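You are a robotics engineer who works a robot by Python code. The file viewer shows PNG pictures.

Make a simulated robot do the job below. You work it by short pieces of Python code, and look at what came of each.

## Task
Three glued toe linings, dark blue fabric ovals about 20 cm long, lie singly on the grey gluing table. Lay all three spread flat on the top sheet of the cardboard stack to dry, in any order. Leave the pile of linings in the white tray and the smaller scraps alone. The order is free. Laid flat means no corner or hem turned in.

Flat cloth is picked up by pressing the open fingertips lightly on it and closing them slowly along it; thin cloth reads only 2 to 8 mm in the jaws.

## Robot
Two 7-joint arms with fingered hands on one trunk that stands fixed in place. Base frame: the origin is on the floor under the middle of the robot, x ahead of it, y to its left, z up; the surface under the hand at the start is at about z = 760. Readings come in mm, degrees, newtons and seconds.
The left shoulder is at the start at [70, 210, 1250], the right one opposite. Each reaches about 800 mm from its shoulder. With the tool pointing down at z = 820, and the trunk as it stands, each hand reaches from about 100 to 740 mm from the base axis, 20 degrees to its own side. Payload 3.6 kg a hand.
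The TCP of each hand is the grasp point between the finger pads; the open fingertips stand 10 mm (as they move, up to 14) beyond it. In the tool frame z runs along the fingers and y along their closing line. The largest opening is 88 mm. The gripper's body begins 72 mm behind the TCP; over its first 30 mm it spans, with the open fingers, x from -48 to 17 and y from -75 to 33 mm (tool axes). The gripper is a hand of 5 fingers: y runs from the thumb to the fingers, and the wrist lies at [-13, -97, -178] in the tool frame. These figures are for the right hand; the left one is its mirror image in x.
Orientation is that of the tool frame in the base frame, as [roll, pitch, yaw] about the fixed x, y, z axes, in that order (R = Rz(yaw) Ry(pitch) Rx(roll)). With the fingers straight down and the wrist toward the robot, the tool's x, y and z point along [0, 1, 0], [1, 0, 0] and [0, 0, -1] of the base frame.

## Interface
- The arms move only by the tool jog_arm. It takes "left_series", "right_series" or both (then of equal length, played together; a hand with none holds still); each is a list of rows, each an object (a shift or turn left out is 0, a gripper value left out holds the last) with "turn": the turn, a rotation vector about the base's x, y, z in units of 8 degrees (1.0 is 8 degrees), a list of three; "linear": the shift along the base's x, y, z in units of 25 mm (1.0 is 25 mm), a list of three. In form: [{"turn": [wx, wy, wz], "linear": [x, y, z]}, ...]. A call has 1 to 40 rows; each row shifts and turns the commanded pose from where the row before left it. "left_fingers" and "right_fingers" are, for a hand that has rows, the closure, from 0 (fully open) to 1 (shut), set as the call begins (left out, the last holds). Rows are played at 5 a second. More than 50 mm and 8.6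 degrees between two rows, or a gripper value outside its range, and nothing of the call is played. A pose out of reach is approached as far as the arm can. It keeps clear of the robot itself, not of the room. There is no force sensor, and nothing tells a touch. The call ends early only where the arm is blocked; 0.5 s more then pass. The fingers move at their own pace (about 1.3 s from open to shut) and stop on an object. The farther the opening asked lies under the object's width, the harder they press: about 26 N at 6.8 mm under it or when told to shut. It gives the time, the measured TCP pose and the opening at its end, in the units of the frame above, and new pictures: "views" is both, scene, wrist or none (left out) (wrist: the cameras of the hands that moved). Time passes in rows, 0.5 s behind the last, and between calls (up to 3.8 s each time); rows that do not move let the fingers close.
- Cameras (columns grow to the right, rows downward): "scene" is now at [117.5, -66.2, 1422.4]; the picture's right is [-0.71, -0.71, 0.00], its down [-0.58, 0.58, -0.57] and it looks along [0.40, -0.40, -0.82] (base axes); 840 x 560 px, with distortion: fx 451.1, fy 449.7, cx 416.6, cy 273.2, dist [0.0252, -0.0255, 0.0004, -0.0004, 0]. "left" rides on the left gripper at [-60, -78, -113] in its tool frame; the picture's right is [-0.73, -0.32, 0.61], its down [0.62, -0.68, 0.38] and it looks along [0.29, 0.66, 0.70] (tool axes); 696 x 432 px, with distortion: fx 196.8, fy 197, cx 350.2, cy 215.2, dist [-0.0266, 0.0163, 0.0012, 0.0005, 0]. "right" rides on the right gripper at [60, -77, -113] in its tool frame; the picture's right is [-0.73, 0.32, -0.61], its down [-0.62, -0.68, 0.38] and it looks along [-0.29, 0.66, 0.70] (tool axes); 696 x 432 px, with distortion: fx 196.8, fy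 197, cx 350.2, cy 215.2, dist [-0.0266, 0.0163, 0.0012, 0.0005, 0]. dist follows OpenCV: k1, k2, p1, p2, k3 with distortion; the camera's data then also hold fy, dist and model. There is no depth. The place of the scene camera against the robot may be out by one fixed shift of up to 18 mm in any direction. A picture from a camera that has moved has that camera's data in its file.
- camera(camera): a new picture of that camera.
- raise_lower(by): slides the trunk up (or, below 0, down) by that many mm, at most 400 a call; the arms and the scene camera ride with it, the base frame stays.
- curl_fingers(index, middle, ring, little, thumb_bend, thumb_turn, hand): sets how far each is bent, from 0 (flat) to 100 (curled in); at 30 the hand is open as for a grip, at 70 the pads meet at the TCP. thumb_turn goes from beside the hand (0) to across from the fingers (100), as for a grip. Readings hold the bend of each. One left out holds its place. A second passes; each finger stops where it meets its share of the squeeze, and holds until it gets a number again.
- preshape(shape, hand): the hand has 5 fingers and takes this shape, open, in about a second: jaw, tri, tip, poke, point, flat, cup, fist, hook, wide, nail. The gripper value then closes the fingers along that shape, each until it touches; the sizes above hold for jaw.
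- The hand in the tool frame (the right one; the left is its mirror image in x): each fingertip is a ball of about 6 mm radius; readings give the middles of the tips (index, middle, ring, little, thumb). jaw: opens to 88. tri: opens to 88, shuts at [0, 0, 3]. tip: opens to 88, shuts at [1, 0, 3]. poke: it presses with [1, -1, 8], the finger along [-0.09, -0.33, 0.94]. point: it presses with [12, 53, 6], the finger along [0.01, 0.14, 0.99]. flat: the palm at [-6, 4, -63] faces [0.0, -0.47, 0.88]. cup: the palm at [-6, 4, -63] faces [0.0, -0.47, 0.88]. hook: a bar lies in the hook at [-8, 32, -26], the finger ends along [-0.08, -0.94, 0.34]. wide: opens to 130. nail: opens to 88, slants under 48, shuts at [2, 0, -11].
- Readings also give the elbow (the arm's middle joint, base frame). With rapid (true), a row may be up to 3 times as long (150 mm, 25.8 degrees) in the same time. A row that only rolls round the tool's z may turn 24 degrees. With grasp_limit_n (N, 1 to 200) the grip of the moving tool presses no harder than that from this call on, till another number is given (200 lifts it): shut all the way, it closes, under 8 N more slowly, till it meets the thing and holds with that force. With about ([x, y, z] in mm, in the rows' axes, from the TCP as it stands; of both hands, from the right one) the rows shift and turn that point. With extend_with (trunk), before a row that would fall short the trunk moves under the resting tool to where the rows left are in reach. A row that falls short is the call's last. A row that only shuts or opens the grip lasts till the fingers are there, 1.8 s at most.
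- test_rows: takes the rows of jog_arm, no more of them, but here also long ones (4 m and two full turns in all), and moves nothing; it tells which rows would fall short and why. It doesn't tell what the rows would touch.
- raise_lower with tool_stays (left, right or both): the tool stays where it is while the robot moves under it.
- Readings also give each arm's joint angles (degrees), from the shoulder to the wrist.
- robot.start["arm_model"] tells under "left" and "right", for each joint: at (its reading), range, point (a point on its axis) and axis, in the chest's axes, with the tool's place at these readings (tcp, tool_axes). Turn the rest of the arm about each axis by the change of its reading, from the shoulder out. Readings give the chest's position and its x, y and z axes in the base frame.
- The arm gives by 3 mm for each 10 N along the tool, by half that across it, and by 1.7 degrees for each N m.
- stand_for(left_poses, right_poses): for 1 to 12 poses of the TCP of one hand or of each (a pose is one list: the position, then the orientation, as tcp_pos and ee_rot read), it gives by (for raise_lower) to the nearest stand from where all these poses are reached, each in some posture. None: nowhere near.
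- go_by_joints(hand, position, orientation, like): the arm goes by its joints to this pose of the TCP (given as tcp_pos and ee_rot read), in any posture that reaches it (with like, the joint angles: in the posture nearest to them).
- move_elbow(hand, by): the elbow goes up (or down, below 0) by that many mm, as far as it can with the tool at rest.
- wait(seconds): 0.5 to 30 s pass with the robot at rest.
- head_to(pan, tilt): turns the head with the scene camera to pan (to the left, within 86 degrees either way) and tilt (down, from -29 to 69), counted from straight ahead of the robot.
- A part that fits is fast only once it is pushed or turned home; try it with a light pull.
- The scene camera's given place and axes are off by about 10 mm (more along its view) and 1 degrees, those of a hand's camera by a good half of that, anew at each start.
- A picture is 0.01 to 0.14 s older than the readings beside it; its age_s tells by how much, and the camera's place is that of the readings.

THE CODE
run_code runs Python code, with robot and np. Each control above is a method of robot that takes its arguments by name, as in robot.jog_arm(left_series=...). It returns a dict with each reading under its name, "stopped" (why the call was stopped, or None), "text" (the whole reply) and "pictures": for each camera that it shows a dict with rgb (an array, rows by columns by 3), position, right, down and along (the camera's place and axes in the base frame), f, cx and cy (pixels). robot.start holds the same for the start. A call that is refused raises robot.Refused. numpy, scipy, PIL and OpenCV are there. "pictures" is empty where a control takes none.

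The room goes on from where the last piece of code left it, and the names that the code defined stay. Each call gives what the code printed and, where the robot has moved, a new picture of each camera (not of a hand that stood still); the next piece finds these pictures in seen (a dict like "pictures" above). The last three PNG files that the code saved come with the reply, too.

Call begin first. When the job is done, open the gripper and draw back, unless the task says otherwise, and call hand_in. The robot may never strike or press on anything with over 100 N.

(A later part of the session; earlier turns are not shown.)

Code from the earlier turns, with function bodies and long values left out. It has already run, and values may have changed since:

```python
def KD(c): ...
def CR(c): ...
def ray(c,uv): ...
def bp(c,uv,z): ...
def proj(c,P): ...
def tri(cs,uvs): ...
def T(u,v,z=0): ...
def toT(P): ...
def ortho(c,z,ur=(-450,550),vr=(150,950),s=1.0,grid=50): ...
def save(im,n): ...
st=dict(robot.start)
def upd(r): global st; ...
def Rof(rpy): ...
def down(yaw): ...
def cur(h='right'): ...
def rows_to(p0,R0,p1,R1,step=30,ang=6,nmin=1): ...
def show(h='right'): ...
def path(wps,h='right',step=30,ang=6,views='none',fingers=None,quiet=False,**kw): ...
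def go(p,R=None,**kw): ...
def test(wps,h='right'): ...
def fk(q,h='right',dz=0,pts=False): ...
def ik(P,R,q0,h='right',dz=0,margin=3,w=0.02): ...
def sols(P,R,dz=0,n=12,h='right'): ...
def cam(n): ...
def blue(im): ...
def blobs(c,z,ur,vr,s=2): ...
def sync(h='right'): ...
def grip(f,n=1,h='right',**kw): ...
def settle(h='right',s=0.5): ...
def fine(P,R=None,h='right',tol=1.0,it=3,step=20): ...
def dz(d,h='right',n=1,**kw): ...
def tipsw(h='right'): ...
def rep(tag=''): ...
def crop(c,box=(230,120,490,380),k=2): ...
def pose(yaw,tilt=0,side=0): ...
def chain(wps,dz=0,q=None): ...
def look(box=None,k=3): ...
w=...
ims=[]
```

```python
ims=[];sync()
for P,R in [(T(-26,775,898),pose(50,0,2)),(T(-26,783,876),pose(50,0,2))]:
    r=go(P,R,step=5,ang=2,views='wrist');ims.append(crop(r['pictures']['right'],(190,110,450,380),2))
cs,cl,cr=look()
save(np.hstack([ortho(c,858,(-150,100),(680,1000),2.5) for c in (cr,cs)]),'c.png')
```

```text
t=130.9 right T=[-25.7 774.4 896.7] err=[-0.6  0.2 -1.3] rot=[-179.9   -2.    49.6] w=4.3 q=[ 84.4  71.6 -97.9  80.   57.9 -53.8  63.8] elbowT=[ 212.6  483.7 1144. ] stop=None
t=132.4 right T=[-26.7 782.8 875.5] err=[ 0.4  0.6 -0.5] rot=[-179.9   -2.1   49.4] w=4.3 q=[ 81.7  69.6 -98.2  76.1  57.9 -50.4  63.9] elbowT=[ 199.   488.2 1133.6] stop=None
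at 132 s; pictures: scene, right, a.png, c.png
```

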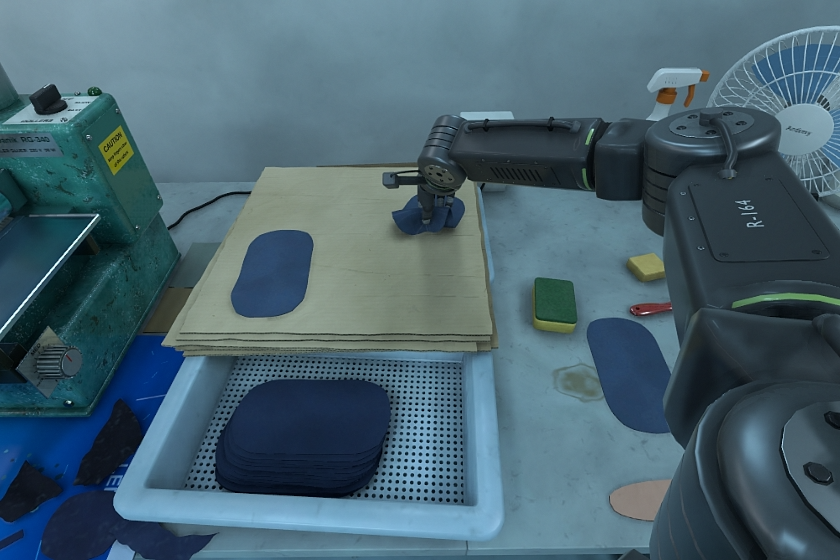

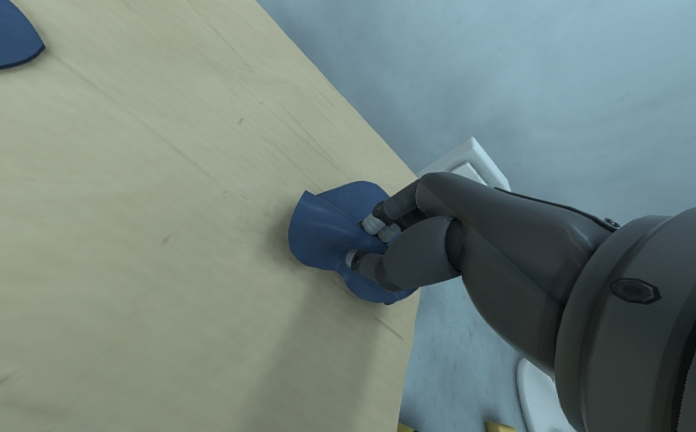

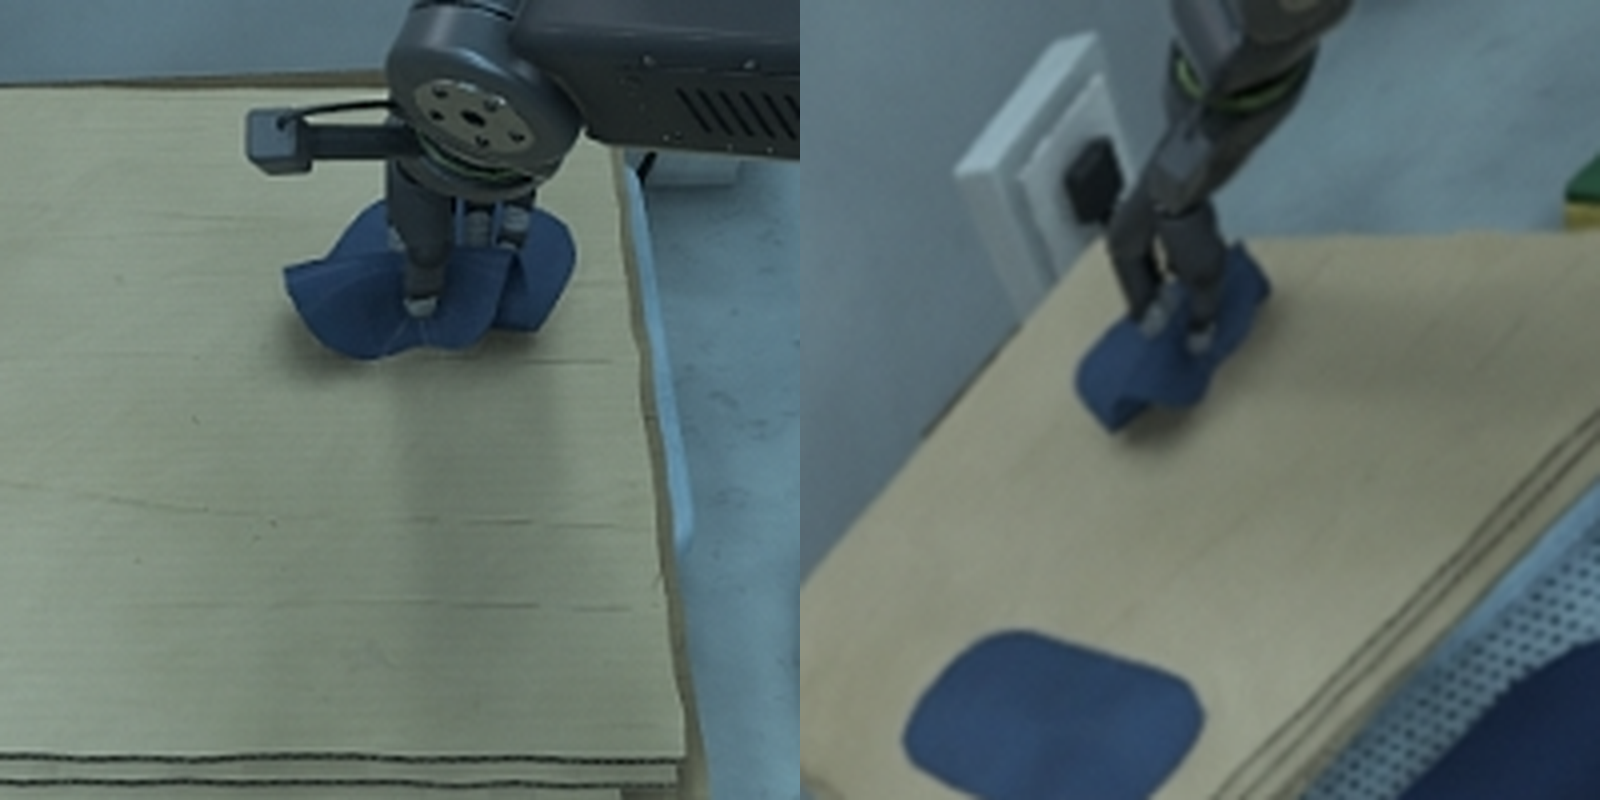

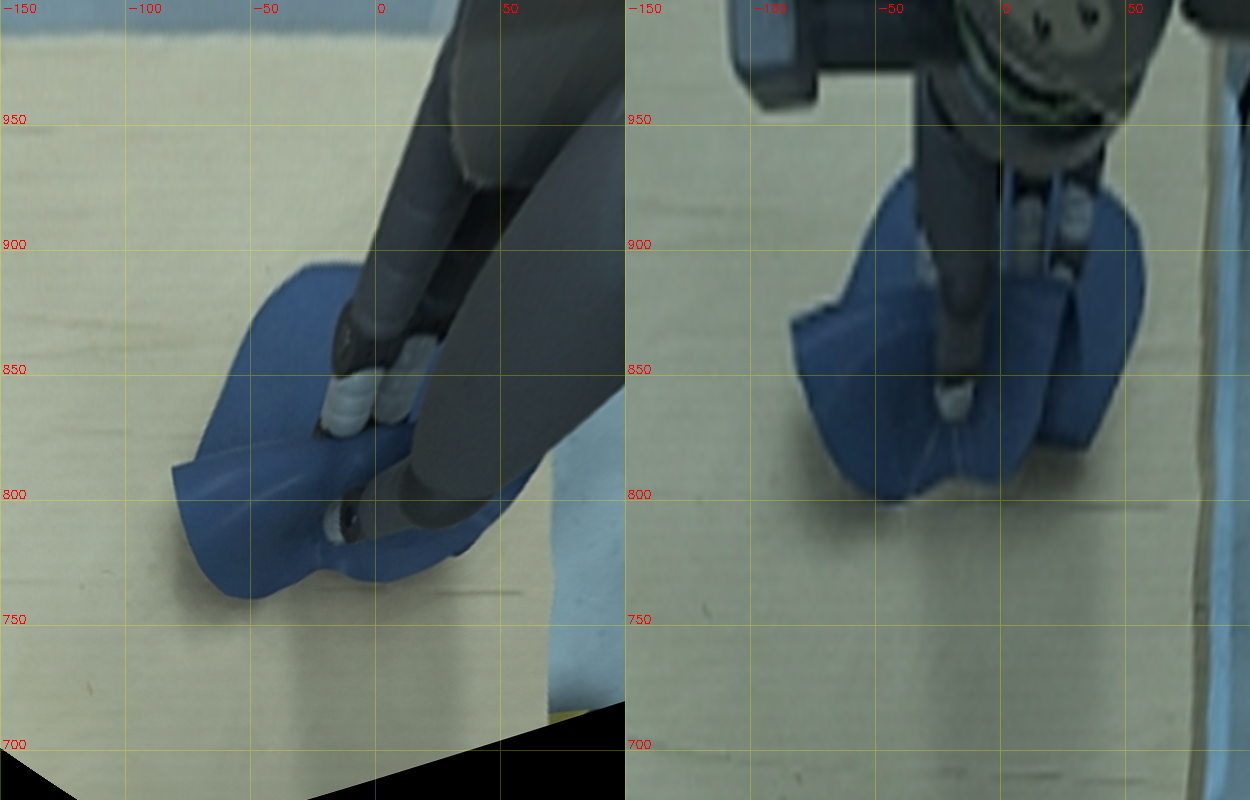

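```python
go(T(-27,786,869),pose(50,0,2),step=3);rep()
dz(-2);rep()
ims=[]
for f in (0.75,0.55,0.35):
    r=grip(f,views='wrist');rep(f);ims.append(crop(r['pictures']['right']))
save(np.hstack(ims),'b.png')
cs,cl,cr=look()
```

```text
t=133.4 right T=[-27.4 784.5 867.9] err=[-0.8  1.3 -1.1] rot=[-179.9   -2.1   49.4] w=4.3 q=[ 80.8  68.9 -98.3  74.7  57.9 -49.3  63.9] elbowT=[ 197.2  489.8 1130.4] stop=None
 t=133.4 [-27.4 784.5 867.9] [-179.9   -2.1   49.4] 4.3 [[7.6, 4.2], [8.2, 3.3], [3.1, -0.7], [-4.2, 0.9]] None
 t=134.1 [-27.8 785.5 867.2] [-179.9   -2.1   49.4] 4.3 [[7.6, 4.2], [8.2, 3.3], [3.1, -0.7], [-4.2, 0.9]] None
0.75 t=135.1 [-27.9 785.5 867. ] [-179.9   -2.1   49.4] 21.0 [[16.4, 3.6], [17.4, 2.7], [17.4, 0.1], [-18.8, 2.7]] None
0.55 t=136.4 [-28.1 785.8 866.9] [-179.9   -2.    49.6] 40.9 [[25.3, 3.3], [28.7, 3.4], [26.0, -0.1], [-26.1, 3.5]] None
0.35 t=137.2 [-27.9 785.6 866.8] [-179.9   -2.1   49.4] 59.4 [[34.7, 3.9], [37.3, 4.1], [34.7, 0.2], [-35.4, 2.2]] None
at 137 s; pictures: scene, right, b.png, a.png
```

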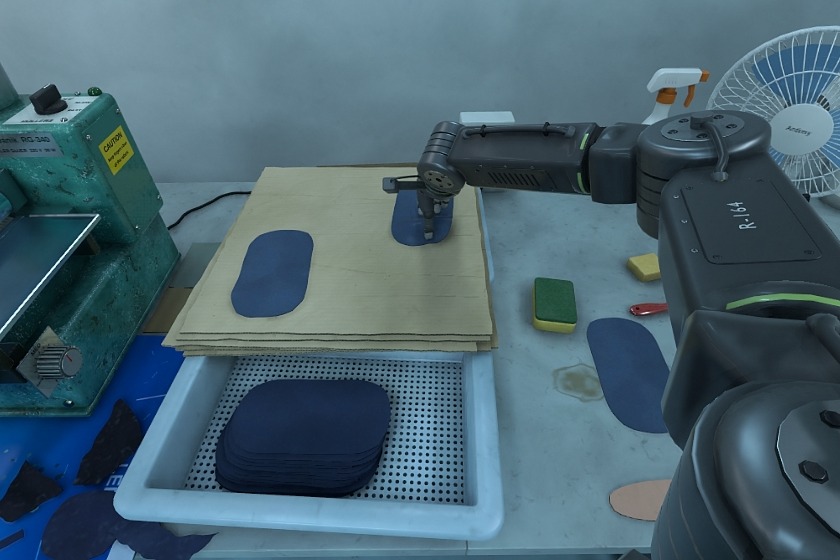

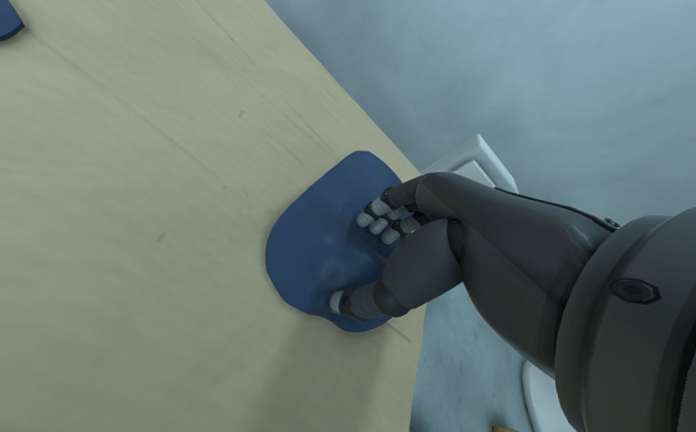

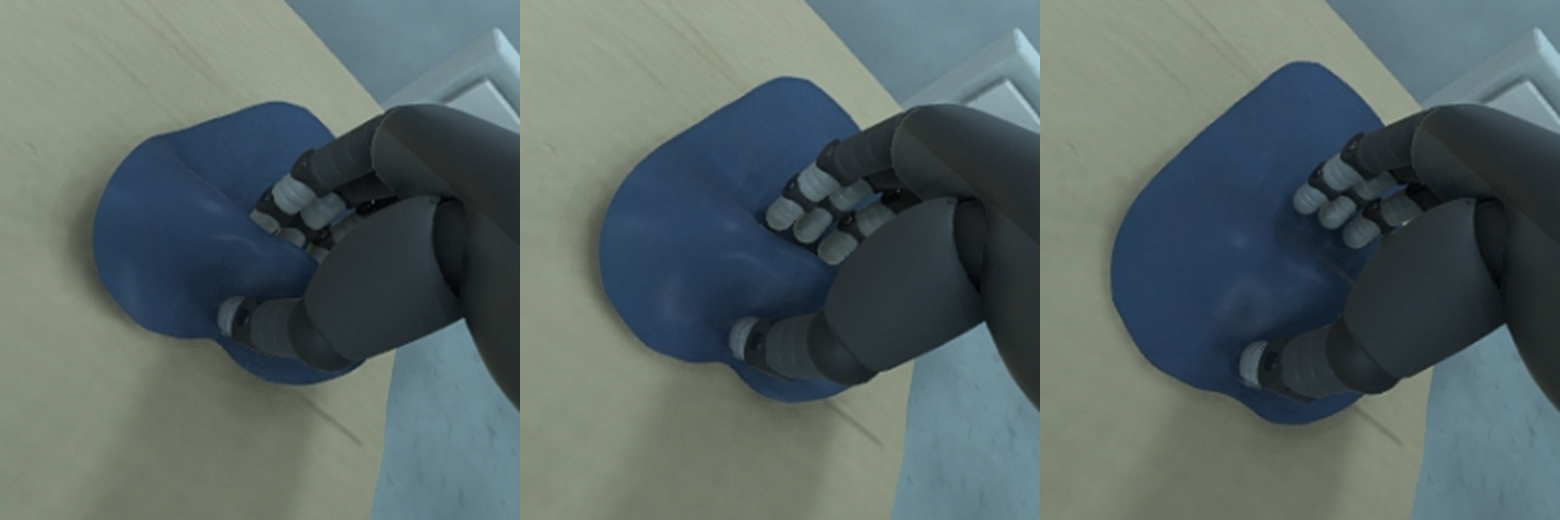

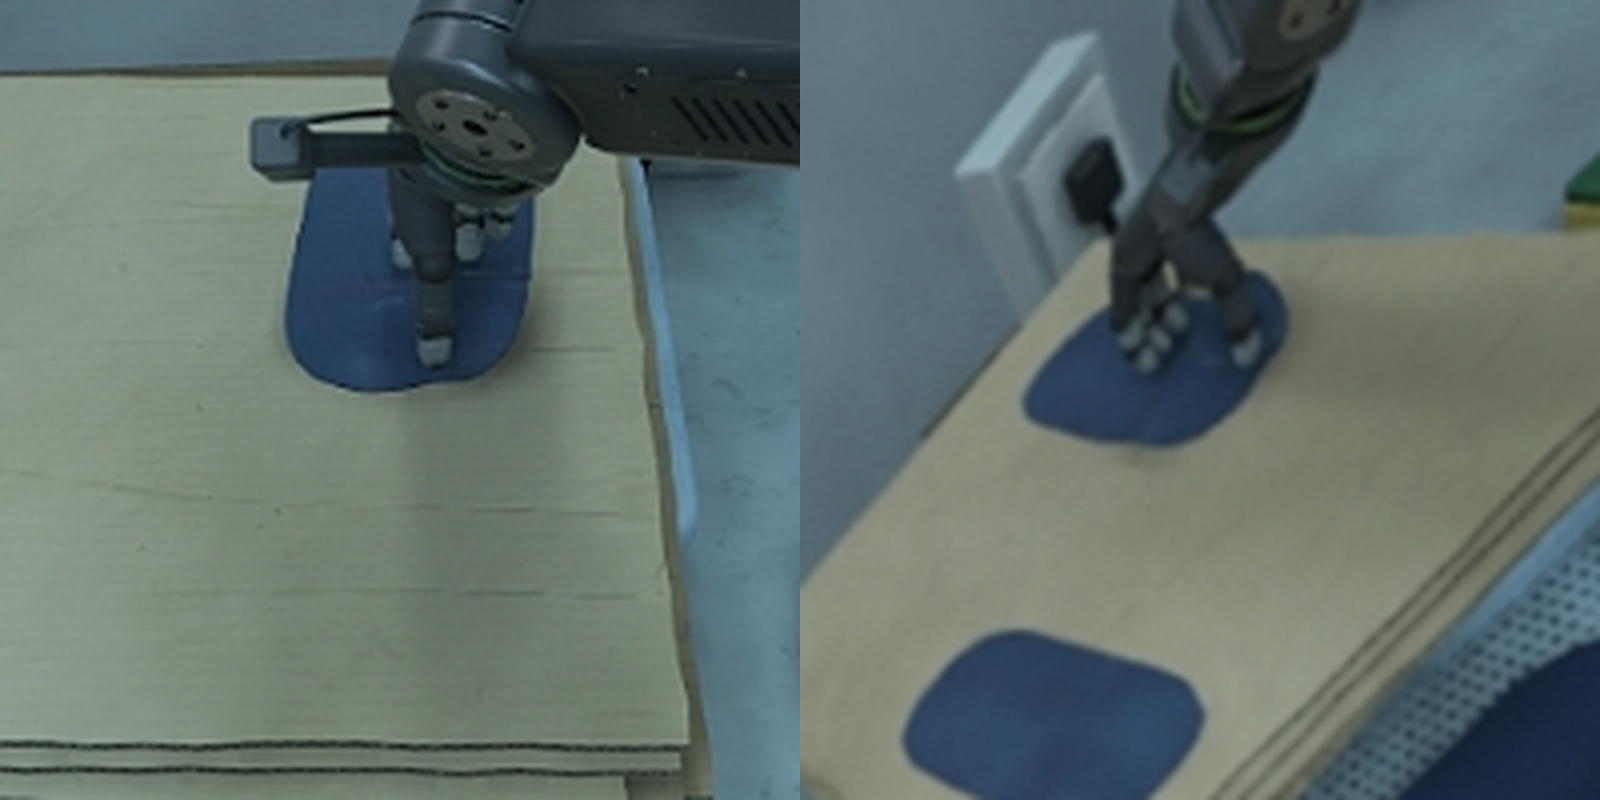

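```python
r=grip(0.22);rep()
dz(10,n=3);dz(50,n=4);sync();rep()
r=go(T(-10,740,925),pose(45,15),step=15,views='wrist');c2=r['pictures']['right']
cs=cam('scene')
save(crop(c2,(130,80,450,380),4),'a.png')
save(np.hstack([ortho(c,858,(-380,100),(520,1020),1.6) for c in (c2,cs)]),'c.png')
print(blobs(c2,858,(-380,100),(560,1020)),blobs(cs,858,(-380,100),(560,1020)))
```

```text
t=138.3 [-28.  785.7 867.3] [-180.    -2.    49.7] 61.2 [[32.8, 3.6], [40.1, 4.6], [35.8, 0.6], [-27.2, 4.1]] None
 t=141.2 [-27.  785.2 926.6] [-179.9   -2.1   49.4] 67.8 [[40.3, 2.6], [40.4, 2.6], [40.9, 0.7], [-41.0, 1.3]] None
t=142.4 right T=[ -9.7 739.6 923.7] err=[-0.5  0.1 -1.3] rot=[164.9   0.4  45.4] w=67.8 q=[ 81.6  80.5 -96.4 102.8  30.8 -64.   87.4] elbowT=[ 258.4  465.2 1146.1] stop=None
[array([-82.5,  31. , 731.5, 927. , 191.5])] [array([-82.5,  33.5, 767.5, 920.5, 120.3]), array([-328.5, -210.5,  598.5,  812. ,  216.2])]
at 142 s; pictures: scene, right, a.png, c.png
```

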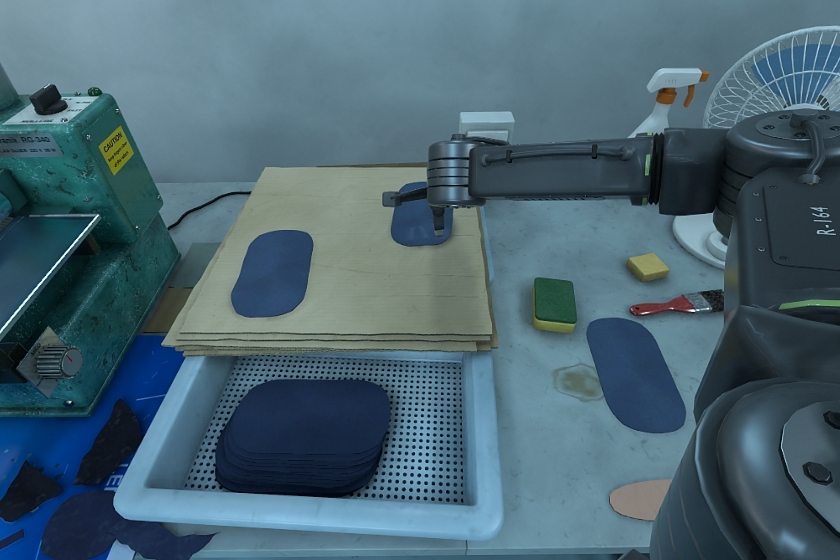

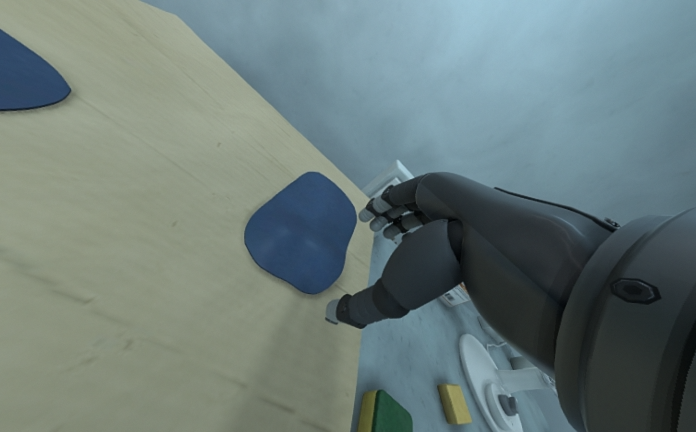

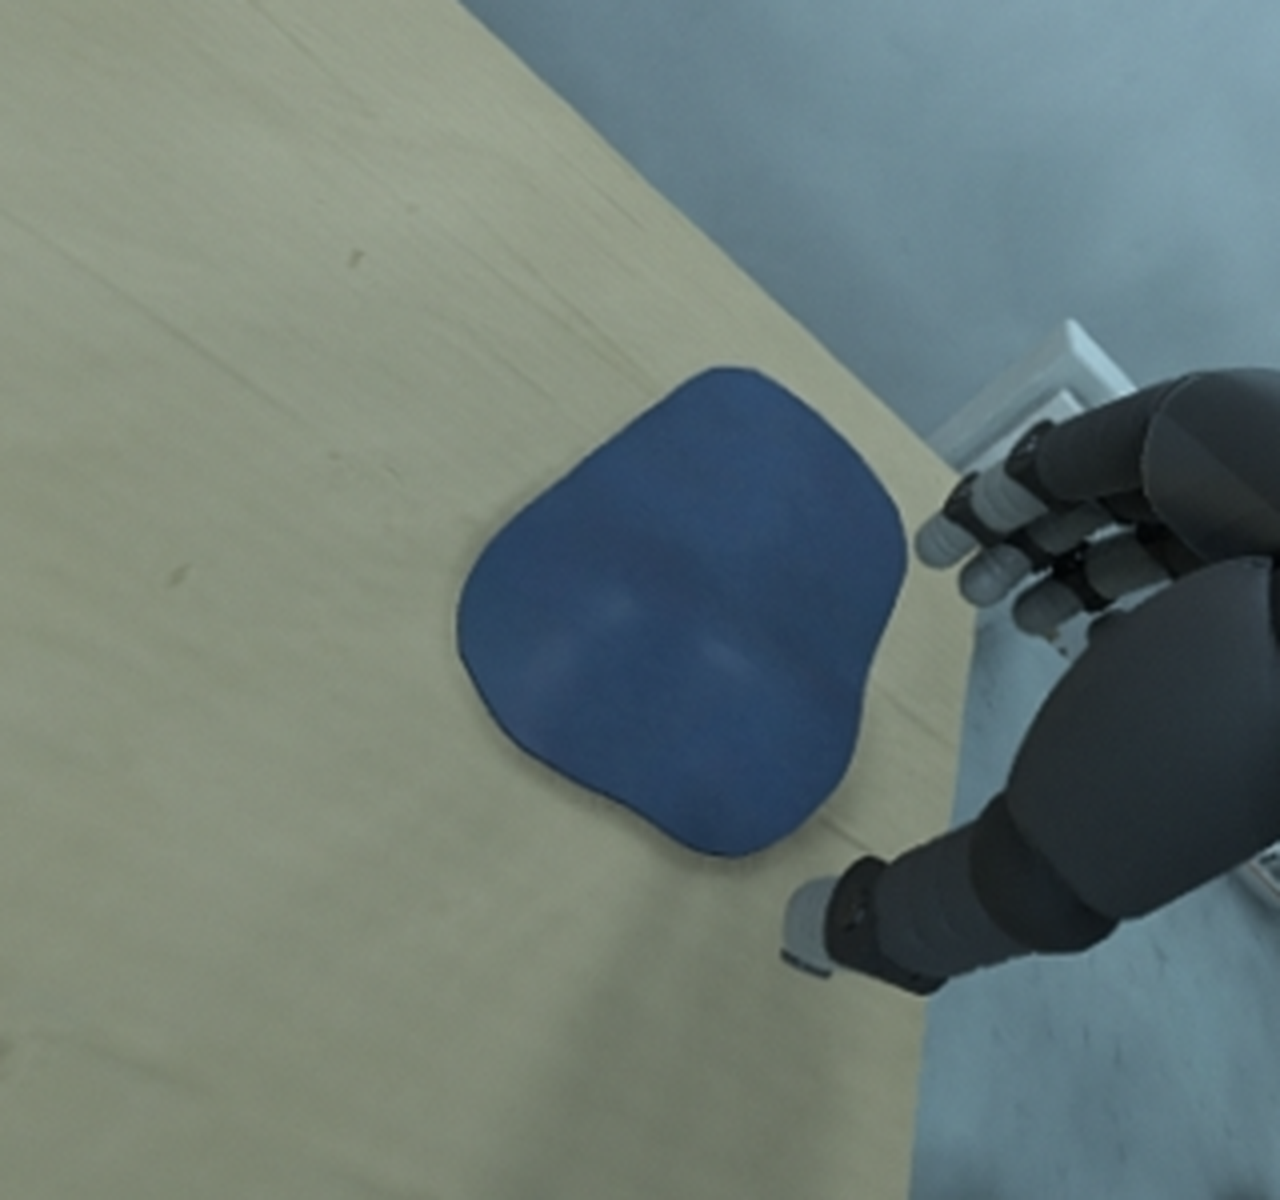

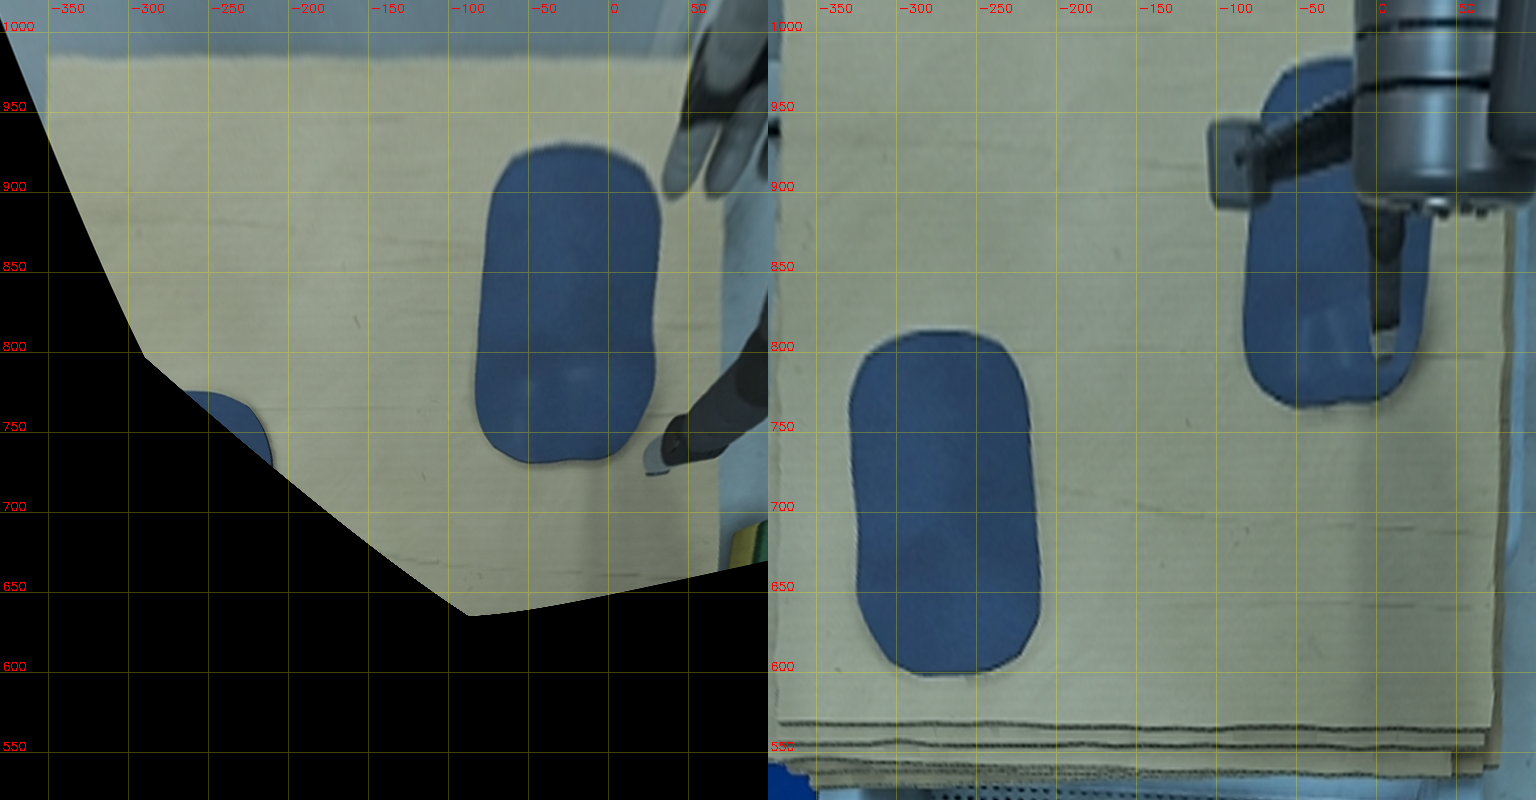

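```python
r=upd(robot.raise_lower(by=200));sync();sync('left');show();show('left');print(st['chest position'],r['stopped'])
upd(robot.head_to(pan=-45,tilt=55));sync()
w=[(T(200,620,1000),pose(45,5)),(T(284,506,870),pose(45,0,1)),(T(284,506,765),pose(45,0,1))]
test(w)
```

```text
t=145.2 right T=[ -10.4  739.7 1121.7] err=[0. 0. 0.] rot=[165.1   0.5  45.5] w=67.8 q=[ 84.6  80.5 -99.6 102.8  31.3 -63.8  87.6] elbowT=[ 253.6  462.8 1347.2] stop=None
t=145.2 left T=[-470.5  326.1 1351.5] err=[0. 0. 0.] rot=[-180.     0.1   35. ] w=87.9 q=[105.9  38.9 -82.2  85.7 105.2 -71.5  -5.6] elbowT=[-495.7  -42.6 1428.9] stop=None
[3.2, -0.7, 1357.6] None
every row is in reach
right fingertips at the last pose, as now bent (base frame): [[188.0, -584.0, 764.0], [178.0, -594.0, 763.0], [169.0, -604.0, 766.0], [158.0, -611.0, 777.0], [128.0, -530.0, 764.0]]
at 146 s; pictures: scene, right, left
```

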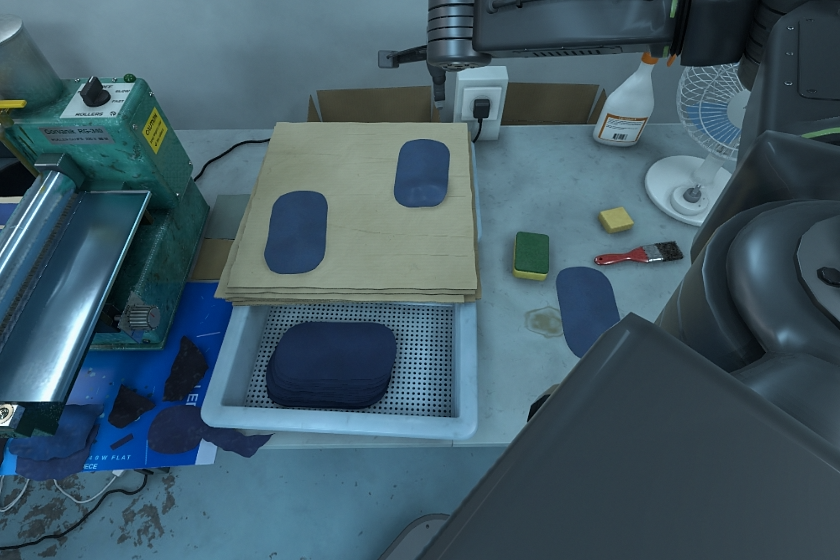

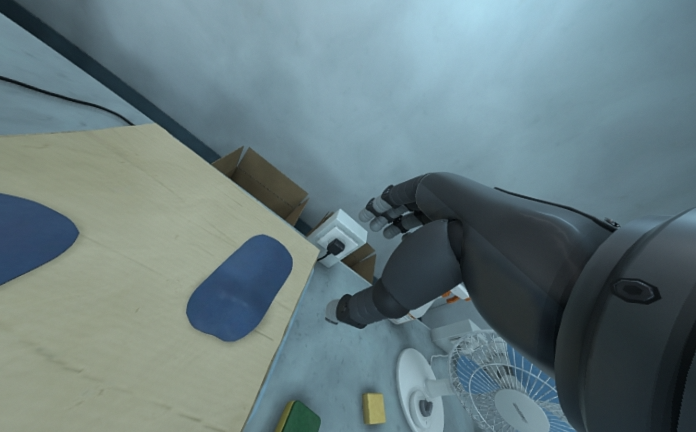

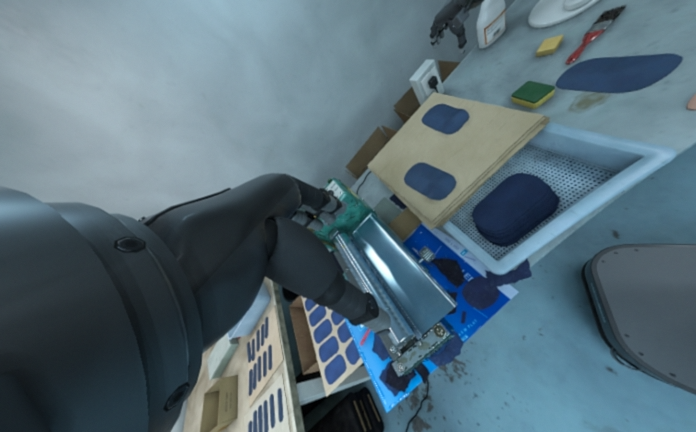

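```python
path(w[:2],step=25,fingers=0.3);settle();show()
c=cam('right');save(ortho(c,761,(160,420),(380,700),3,grid=25),'a.png');print(blobs(c,761,(160,420),(380,700)))
```

```text
t=151.3 right T=[285.  502.2 871.4] err=[-3.4  2.   1.4] rot=[179.5  -1.   44.9] w=64.8 q=[  61.5   94.2 -147.8  101.9  -38.   -42.3  166.8] elbowT=[ 327.5  401.2 1337.6] stop=None
t=151.8 right T=[284.8 502.6 871.4] err=[-3.   1.8  1.4] rot=[179.6  -1.1  44.7] w=64.8 q=[  61.5   94.2 -147.8  101.9  -38.   -42.2  166.8] elbowT=[ 327.5  401.2 1337.6] stop=None
[array([231., 342., 448., 655., 204.])]
at 152 s; pictures: scene, right, a.png
```

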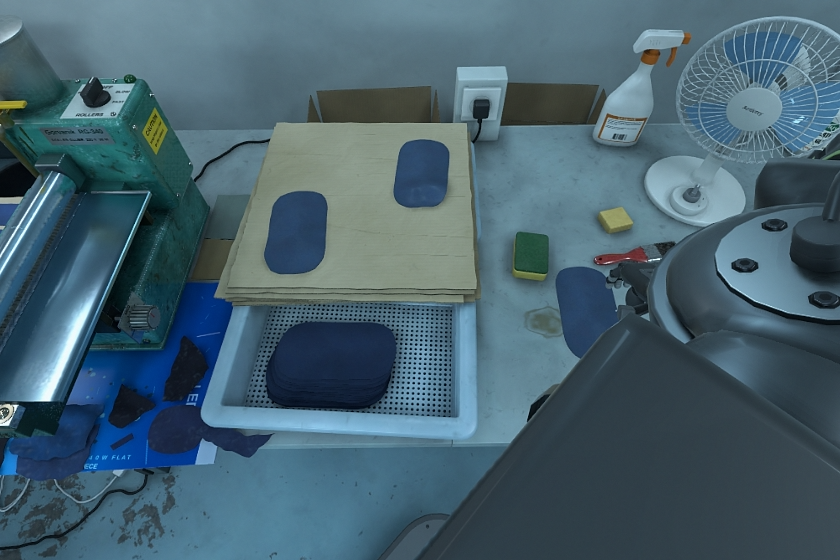

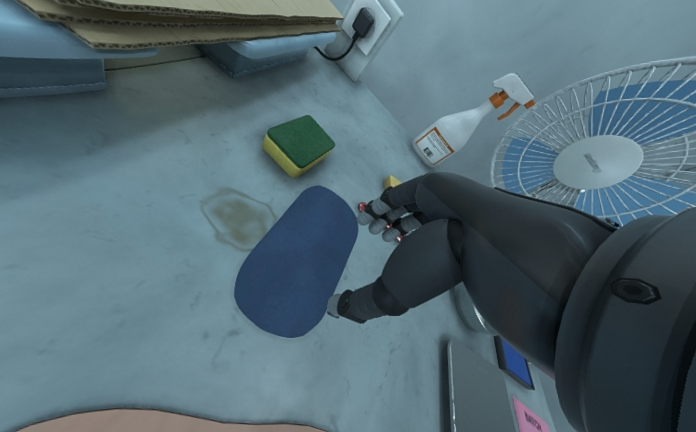

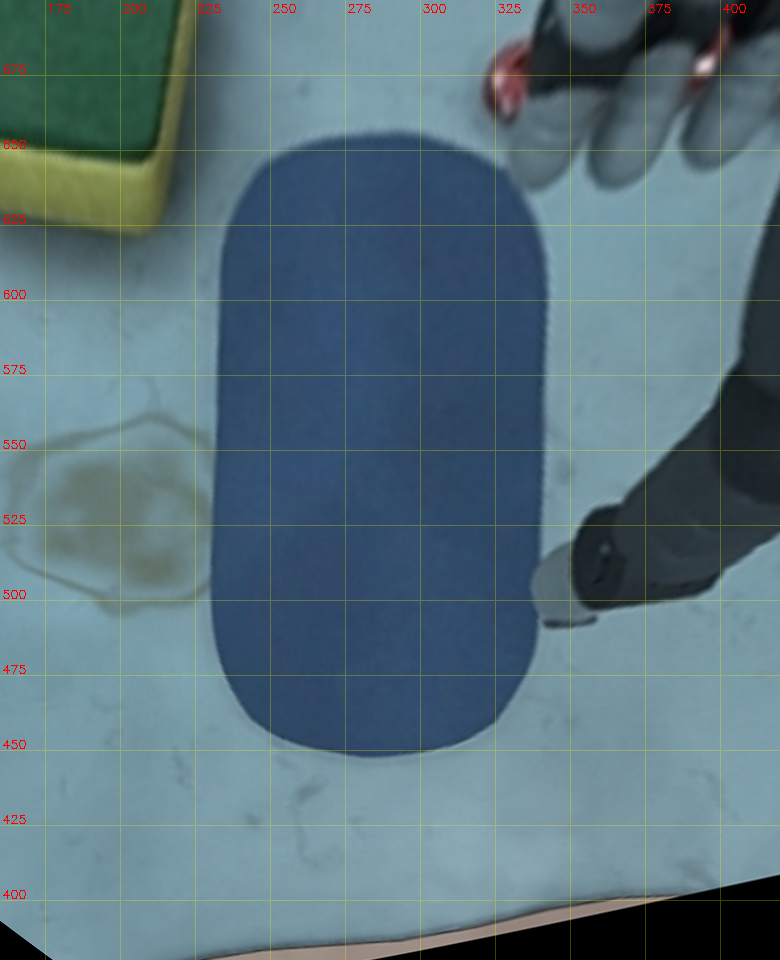

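```python
Rb=pose(45,0,2);sync()
go(T(284,505,800),Rb,step=12)
fine(T(284,505,784),Rb)
dz(-8,n=2);rep()
for i in range(4):
    dz(-2);rep(i)
```

```text
t=154.3 right T=[283.1 509.3 800.3] err=[ 3.6 -2.4  0.3] rot=[-179.7   -2.2   44.9] w=64.8 q=[-15.5  80.6 -70.7  87.5 -41.5 -39.  171.9] elbowT=[ 317.2  401.4 1268.7] stop=None
t=157.8 right T=[284.  504.  784.7] err=[0. 0. 0.] rot=[-179.8   -2.2   45. ] w=64.8 q=[-15.1  76.  -70.5  82.4 -43.3 -38.1 172.2] elbowT=[ 317.6  391.4 1252.4] stop=None
 t=158.6 [284.7 504.9 776.8] [-179.7   -2.2   45. ] 64.8 [[36.2, 3.8], [37.1, 3.2], [37.6, -0.6], [-38.4, 2.8]] None
0 t=159.4 [284.2 505.1 773.4] [-179.8   -2.2   45. ] 64.8 [[36.2, 3.8], [37.1, 3.2], [37.6, -0.6], [-38.4, 2.8]] None
1 t=160.0 [283.4 504.6 773. ] [-179.8   -2.2   45. ] 64.8 [[36.2, 3.8], [37.1, 3.2], [37.6, -0.6], [-38.4, 2.8]] None
2 t=160.4 [284.2 505.1 771.3] [-179.8   -2.2   45. ] 64.3 [[36.2, 3.8], [37.1, 3.2], [37.6, -0.6], [-38.4, 2.8]] None
3 t=161.2 [284.4 506.1 770.7] [-179.9   -2.    45.2] 51.2 [[32.5, 4.8], [32.3, 2.7], [31.9, 0.4], [-27.9, 3.4]] None
at 161 s; pictures: scene, right
```

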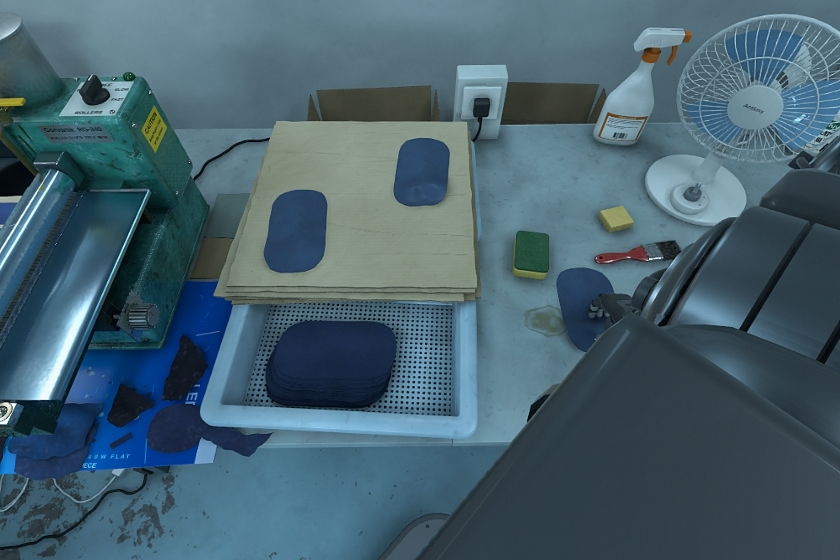

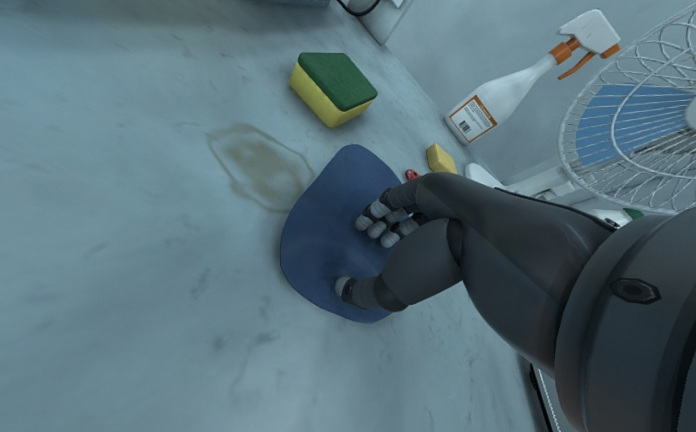

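```python
ims=[]
dz(-1.5);rep()
r=grip(0.65,views='wrist');rep('0.65');ims.append(crop(r['pictures']['right']))
r=grip(1.0,views='wrist');rep('shut');ims.append(crop(r['pictures']['right']))
r=dz(12,n=3,views='wrist');rep('up12')
r=dz(30,n=4,views='wrist');rep('up42');ims.append(crop(r['pictures']['right']))
save(np.hstack(ims),'a.png')
```

```text
t=162.6 [284.6 505.8 771.8] [179.8  -2.1  45. ] 37.4 [[24.3, 2.8], [23.8, 3.4], [18.7, 0.1], [-25.2, 2.5]] None
0.65 t=163.6 [284.1 507.  770.1] [179.9  -2.1  45. ] 21.7 [[13.4, 1.4], [14.9, 1.7], [13.1, 0.5], [-10.8, 0.9]] None
shut t=164.8 [284.3 506.9 769.8] [-179.9   -2.1   45.1] 12.8 [[9.4, 1.4], [9.3, 2.7], [7.7, 0.3], [-3.5, -0.7]] None
up12 t=166.0 [284.1 505.4 778.3] [-179.8   -2.2   45. ] 6.7 [[8.0, 2.9], [8.4, 3.4], [4.1, 0.1], [-4.1, 0.7]] None
up42 t=167.4 [285.3 505.5 809.4] [-179.8   -2.2   45. ] 6.7 [[8.0, 2.9], [8.4, 3.4], [3.5, 0.5], [-4.1, 0.7]] None
at 167 s; pictures: scene, right, a.png
```

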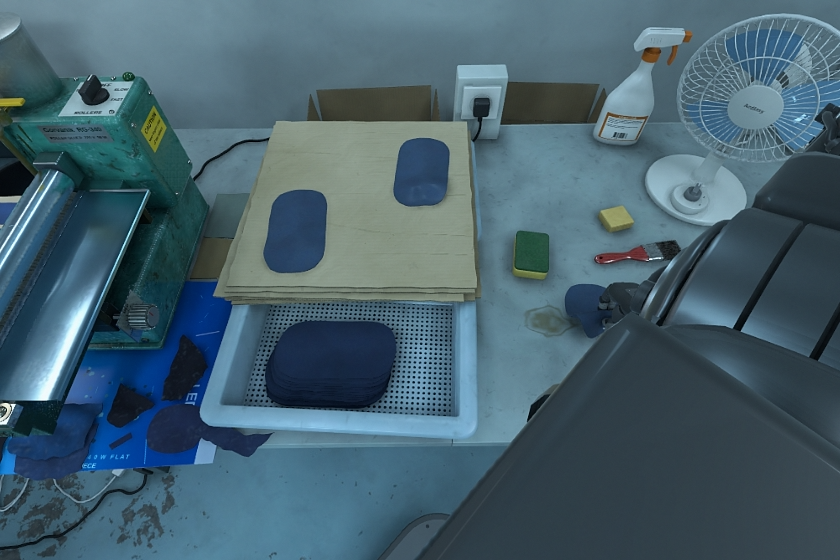

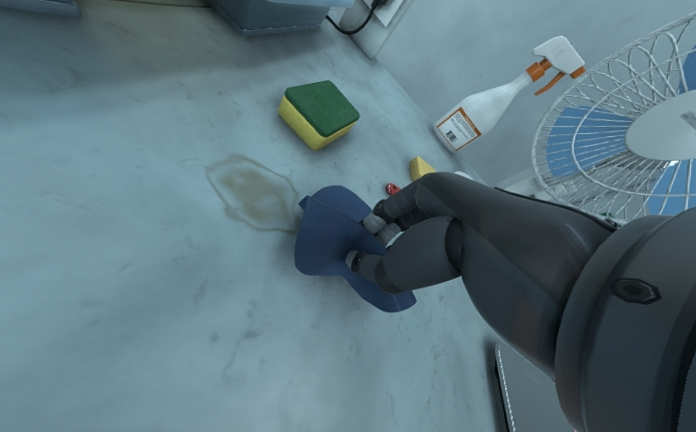

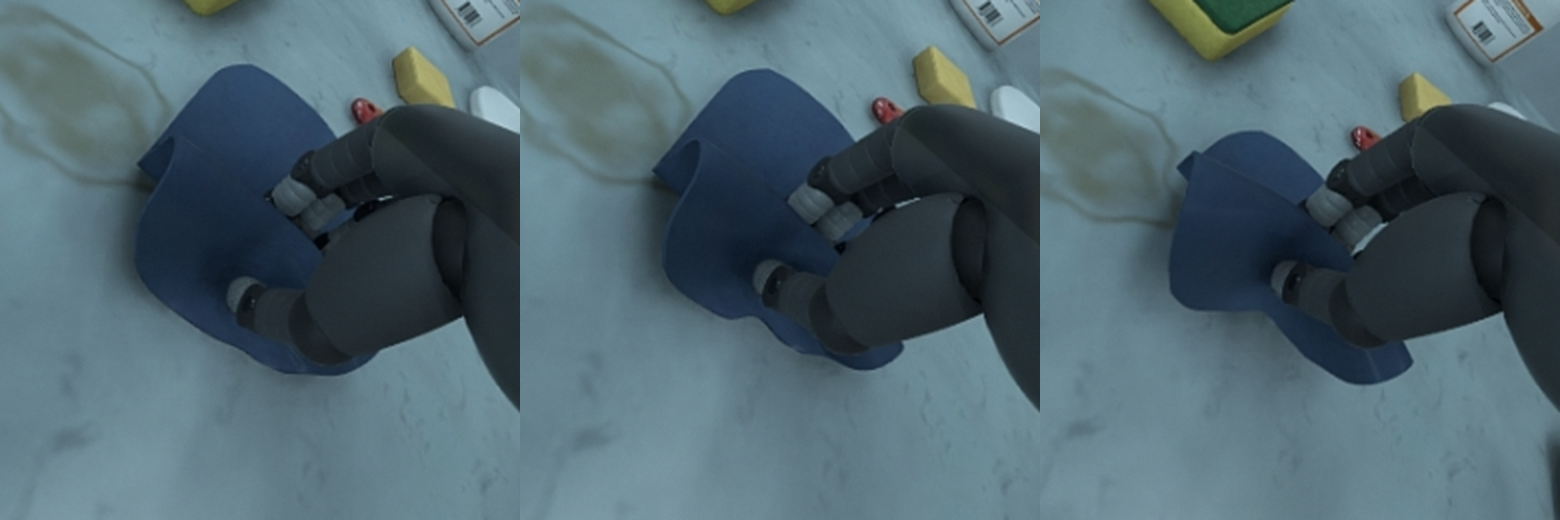

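```python
sync()
wl=[(T(280,520,900),pose(52,0)),(T(230,580,1035),pose(75,5)),(T(50,640,1040),pose(115,15)),(T(-125,642,1035),pose(135,25)),
(T(-125,642,995),pose(135,25)),(T(-105,642,968),pose(135,23)),(T(-72,642,935),pose(135,17)),(T(-8,642,900),pose(135,2,2)),(T(-18,642,866),pose(135,0,2))]
test(wl)
chain(wl,dz=107)
```

```text
every row is in reach
right fingertips at the last pose, as now bent (base frame): [[469.0, -430.0, 863.0], [478.0, -441.0, 863.0], [485.0, -453.0, 864.0], [496.0, -462.0, 875.0], [463.0, -442.0, 865.0]]
    [280. 520. 900.] [  5.4  97.7 -92.  103.6 -43.4 -38.4 169. ] 0.0
    [ 230.  580. 1035.] [  45.   119.1 -101.6  111.4  -72.3   -7.4  169. ] 0.0
    [  50.  640. 1040.] [  83.    97.5 -116.2   94.2  -21.6   23.1   93.4] 0.0
    [-125.  642. 1035.] [  70.1   71.  -102.4   77.2   -2.9   33.2   73.7] 0.0
    [-125.  642.  995.] [ 62.6  66.8 -99.3  70.9   2.5  34.9  66.3] 0.0
    [-105.  642.  968.] [ 59.3  66.  -99.2  67.4   3.7  36.6  63.5] 0.0
    [-72. 642. 935.] [  58.3   65.5 -102.3   64.3    1.    36.7   64.5] 0.0
    [ -8. 642. 900.] [  64.4   65.4 -114.8   61.6  -11.2   36.    76.9] 0.0
    [-18. 642. 866.] [  59.5   58.8 -113.6   53.4   -8.9   36.3   75.5] 0.0
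at 167 s; pictures: scene
```

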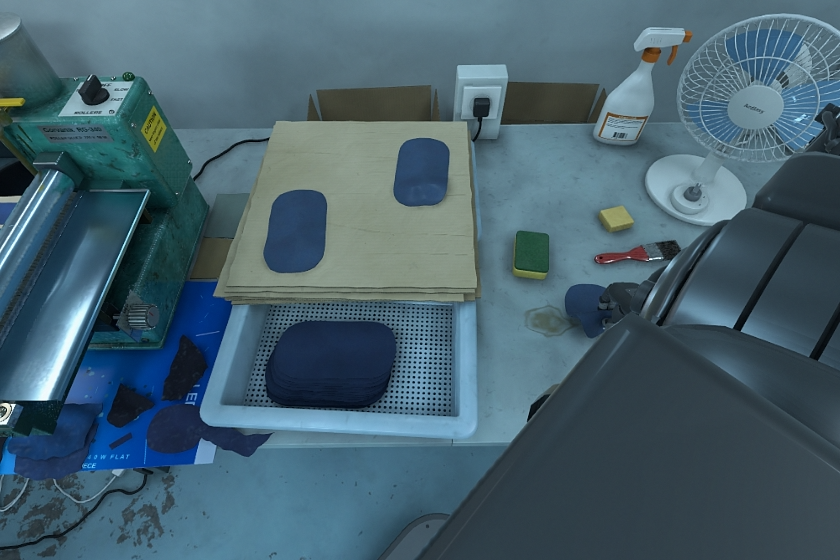

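```python
for P,R in wl[:4]:
    r=go(P,R,step=14,ang=3.5)
    if r['stopped']:break
settle();rep()
cs,cl,cr=look()
```

```text
t=169.3 right T=[278.3 518.9 900.7] err=[0.4 2.  0.7] rot=[-179.8    0.4   52. ] w=6.7 q=[-18.5  99.2 -71.4 105.3 -43.1 -41.6 172.3] elbowT=[ 304.6  428.4 1370.9] stop=None
t=172.4 right T=[ 231.   578.1 1033.3] err=[-2.1  0.7 -1.7] rot=[175.1   0.2  74.9] w=6.7 q=[ 37.4 119.4 -97.7 112.8 -73.1 -11.2 172. ] elbowT=[ 356.6  340.9 1452. ] stop=None
t=176.4 right T=[  47.2  638.4 1038.7] err=[ 0.8  3.1 -1.3] rot=[165.2   0.3 115.1] w=6.7 q=[ 109.4  101.9 -136.2   96.1  -40.9   25.5  108.1] elbowT=[ 340.7  388.3 1320.9] stop=None
t=179.7 right T=[-124.9  640.4 1035.3] err=[-1.2  1.1  0.3] rot=[155.    0.4 134.9] w=5.3 q=[  82.6   71.2 -118.7   80.1    7.9   31.8   66. ] elbowT=[ 211.9  481.  1321.8] stop=None
 t=180.3 [-124.9  640.5 1035.2] [155.    0.4 134.9] 5.3 [[8.6, 2.9], [6.0, 4.1], [3.2, 1.0], [-4.0, 1.1]] None
at 180 s; pictures: scene, right, a.png
```

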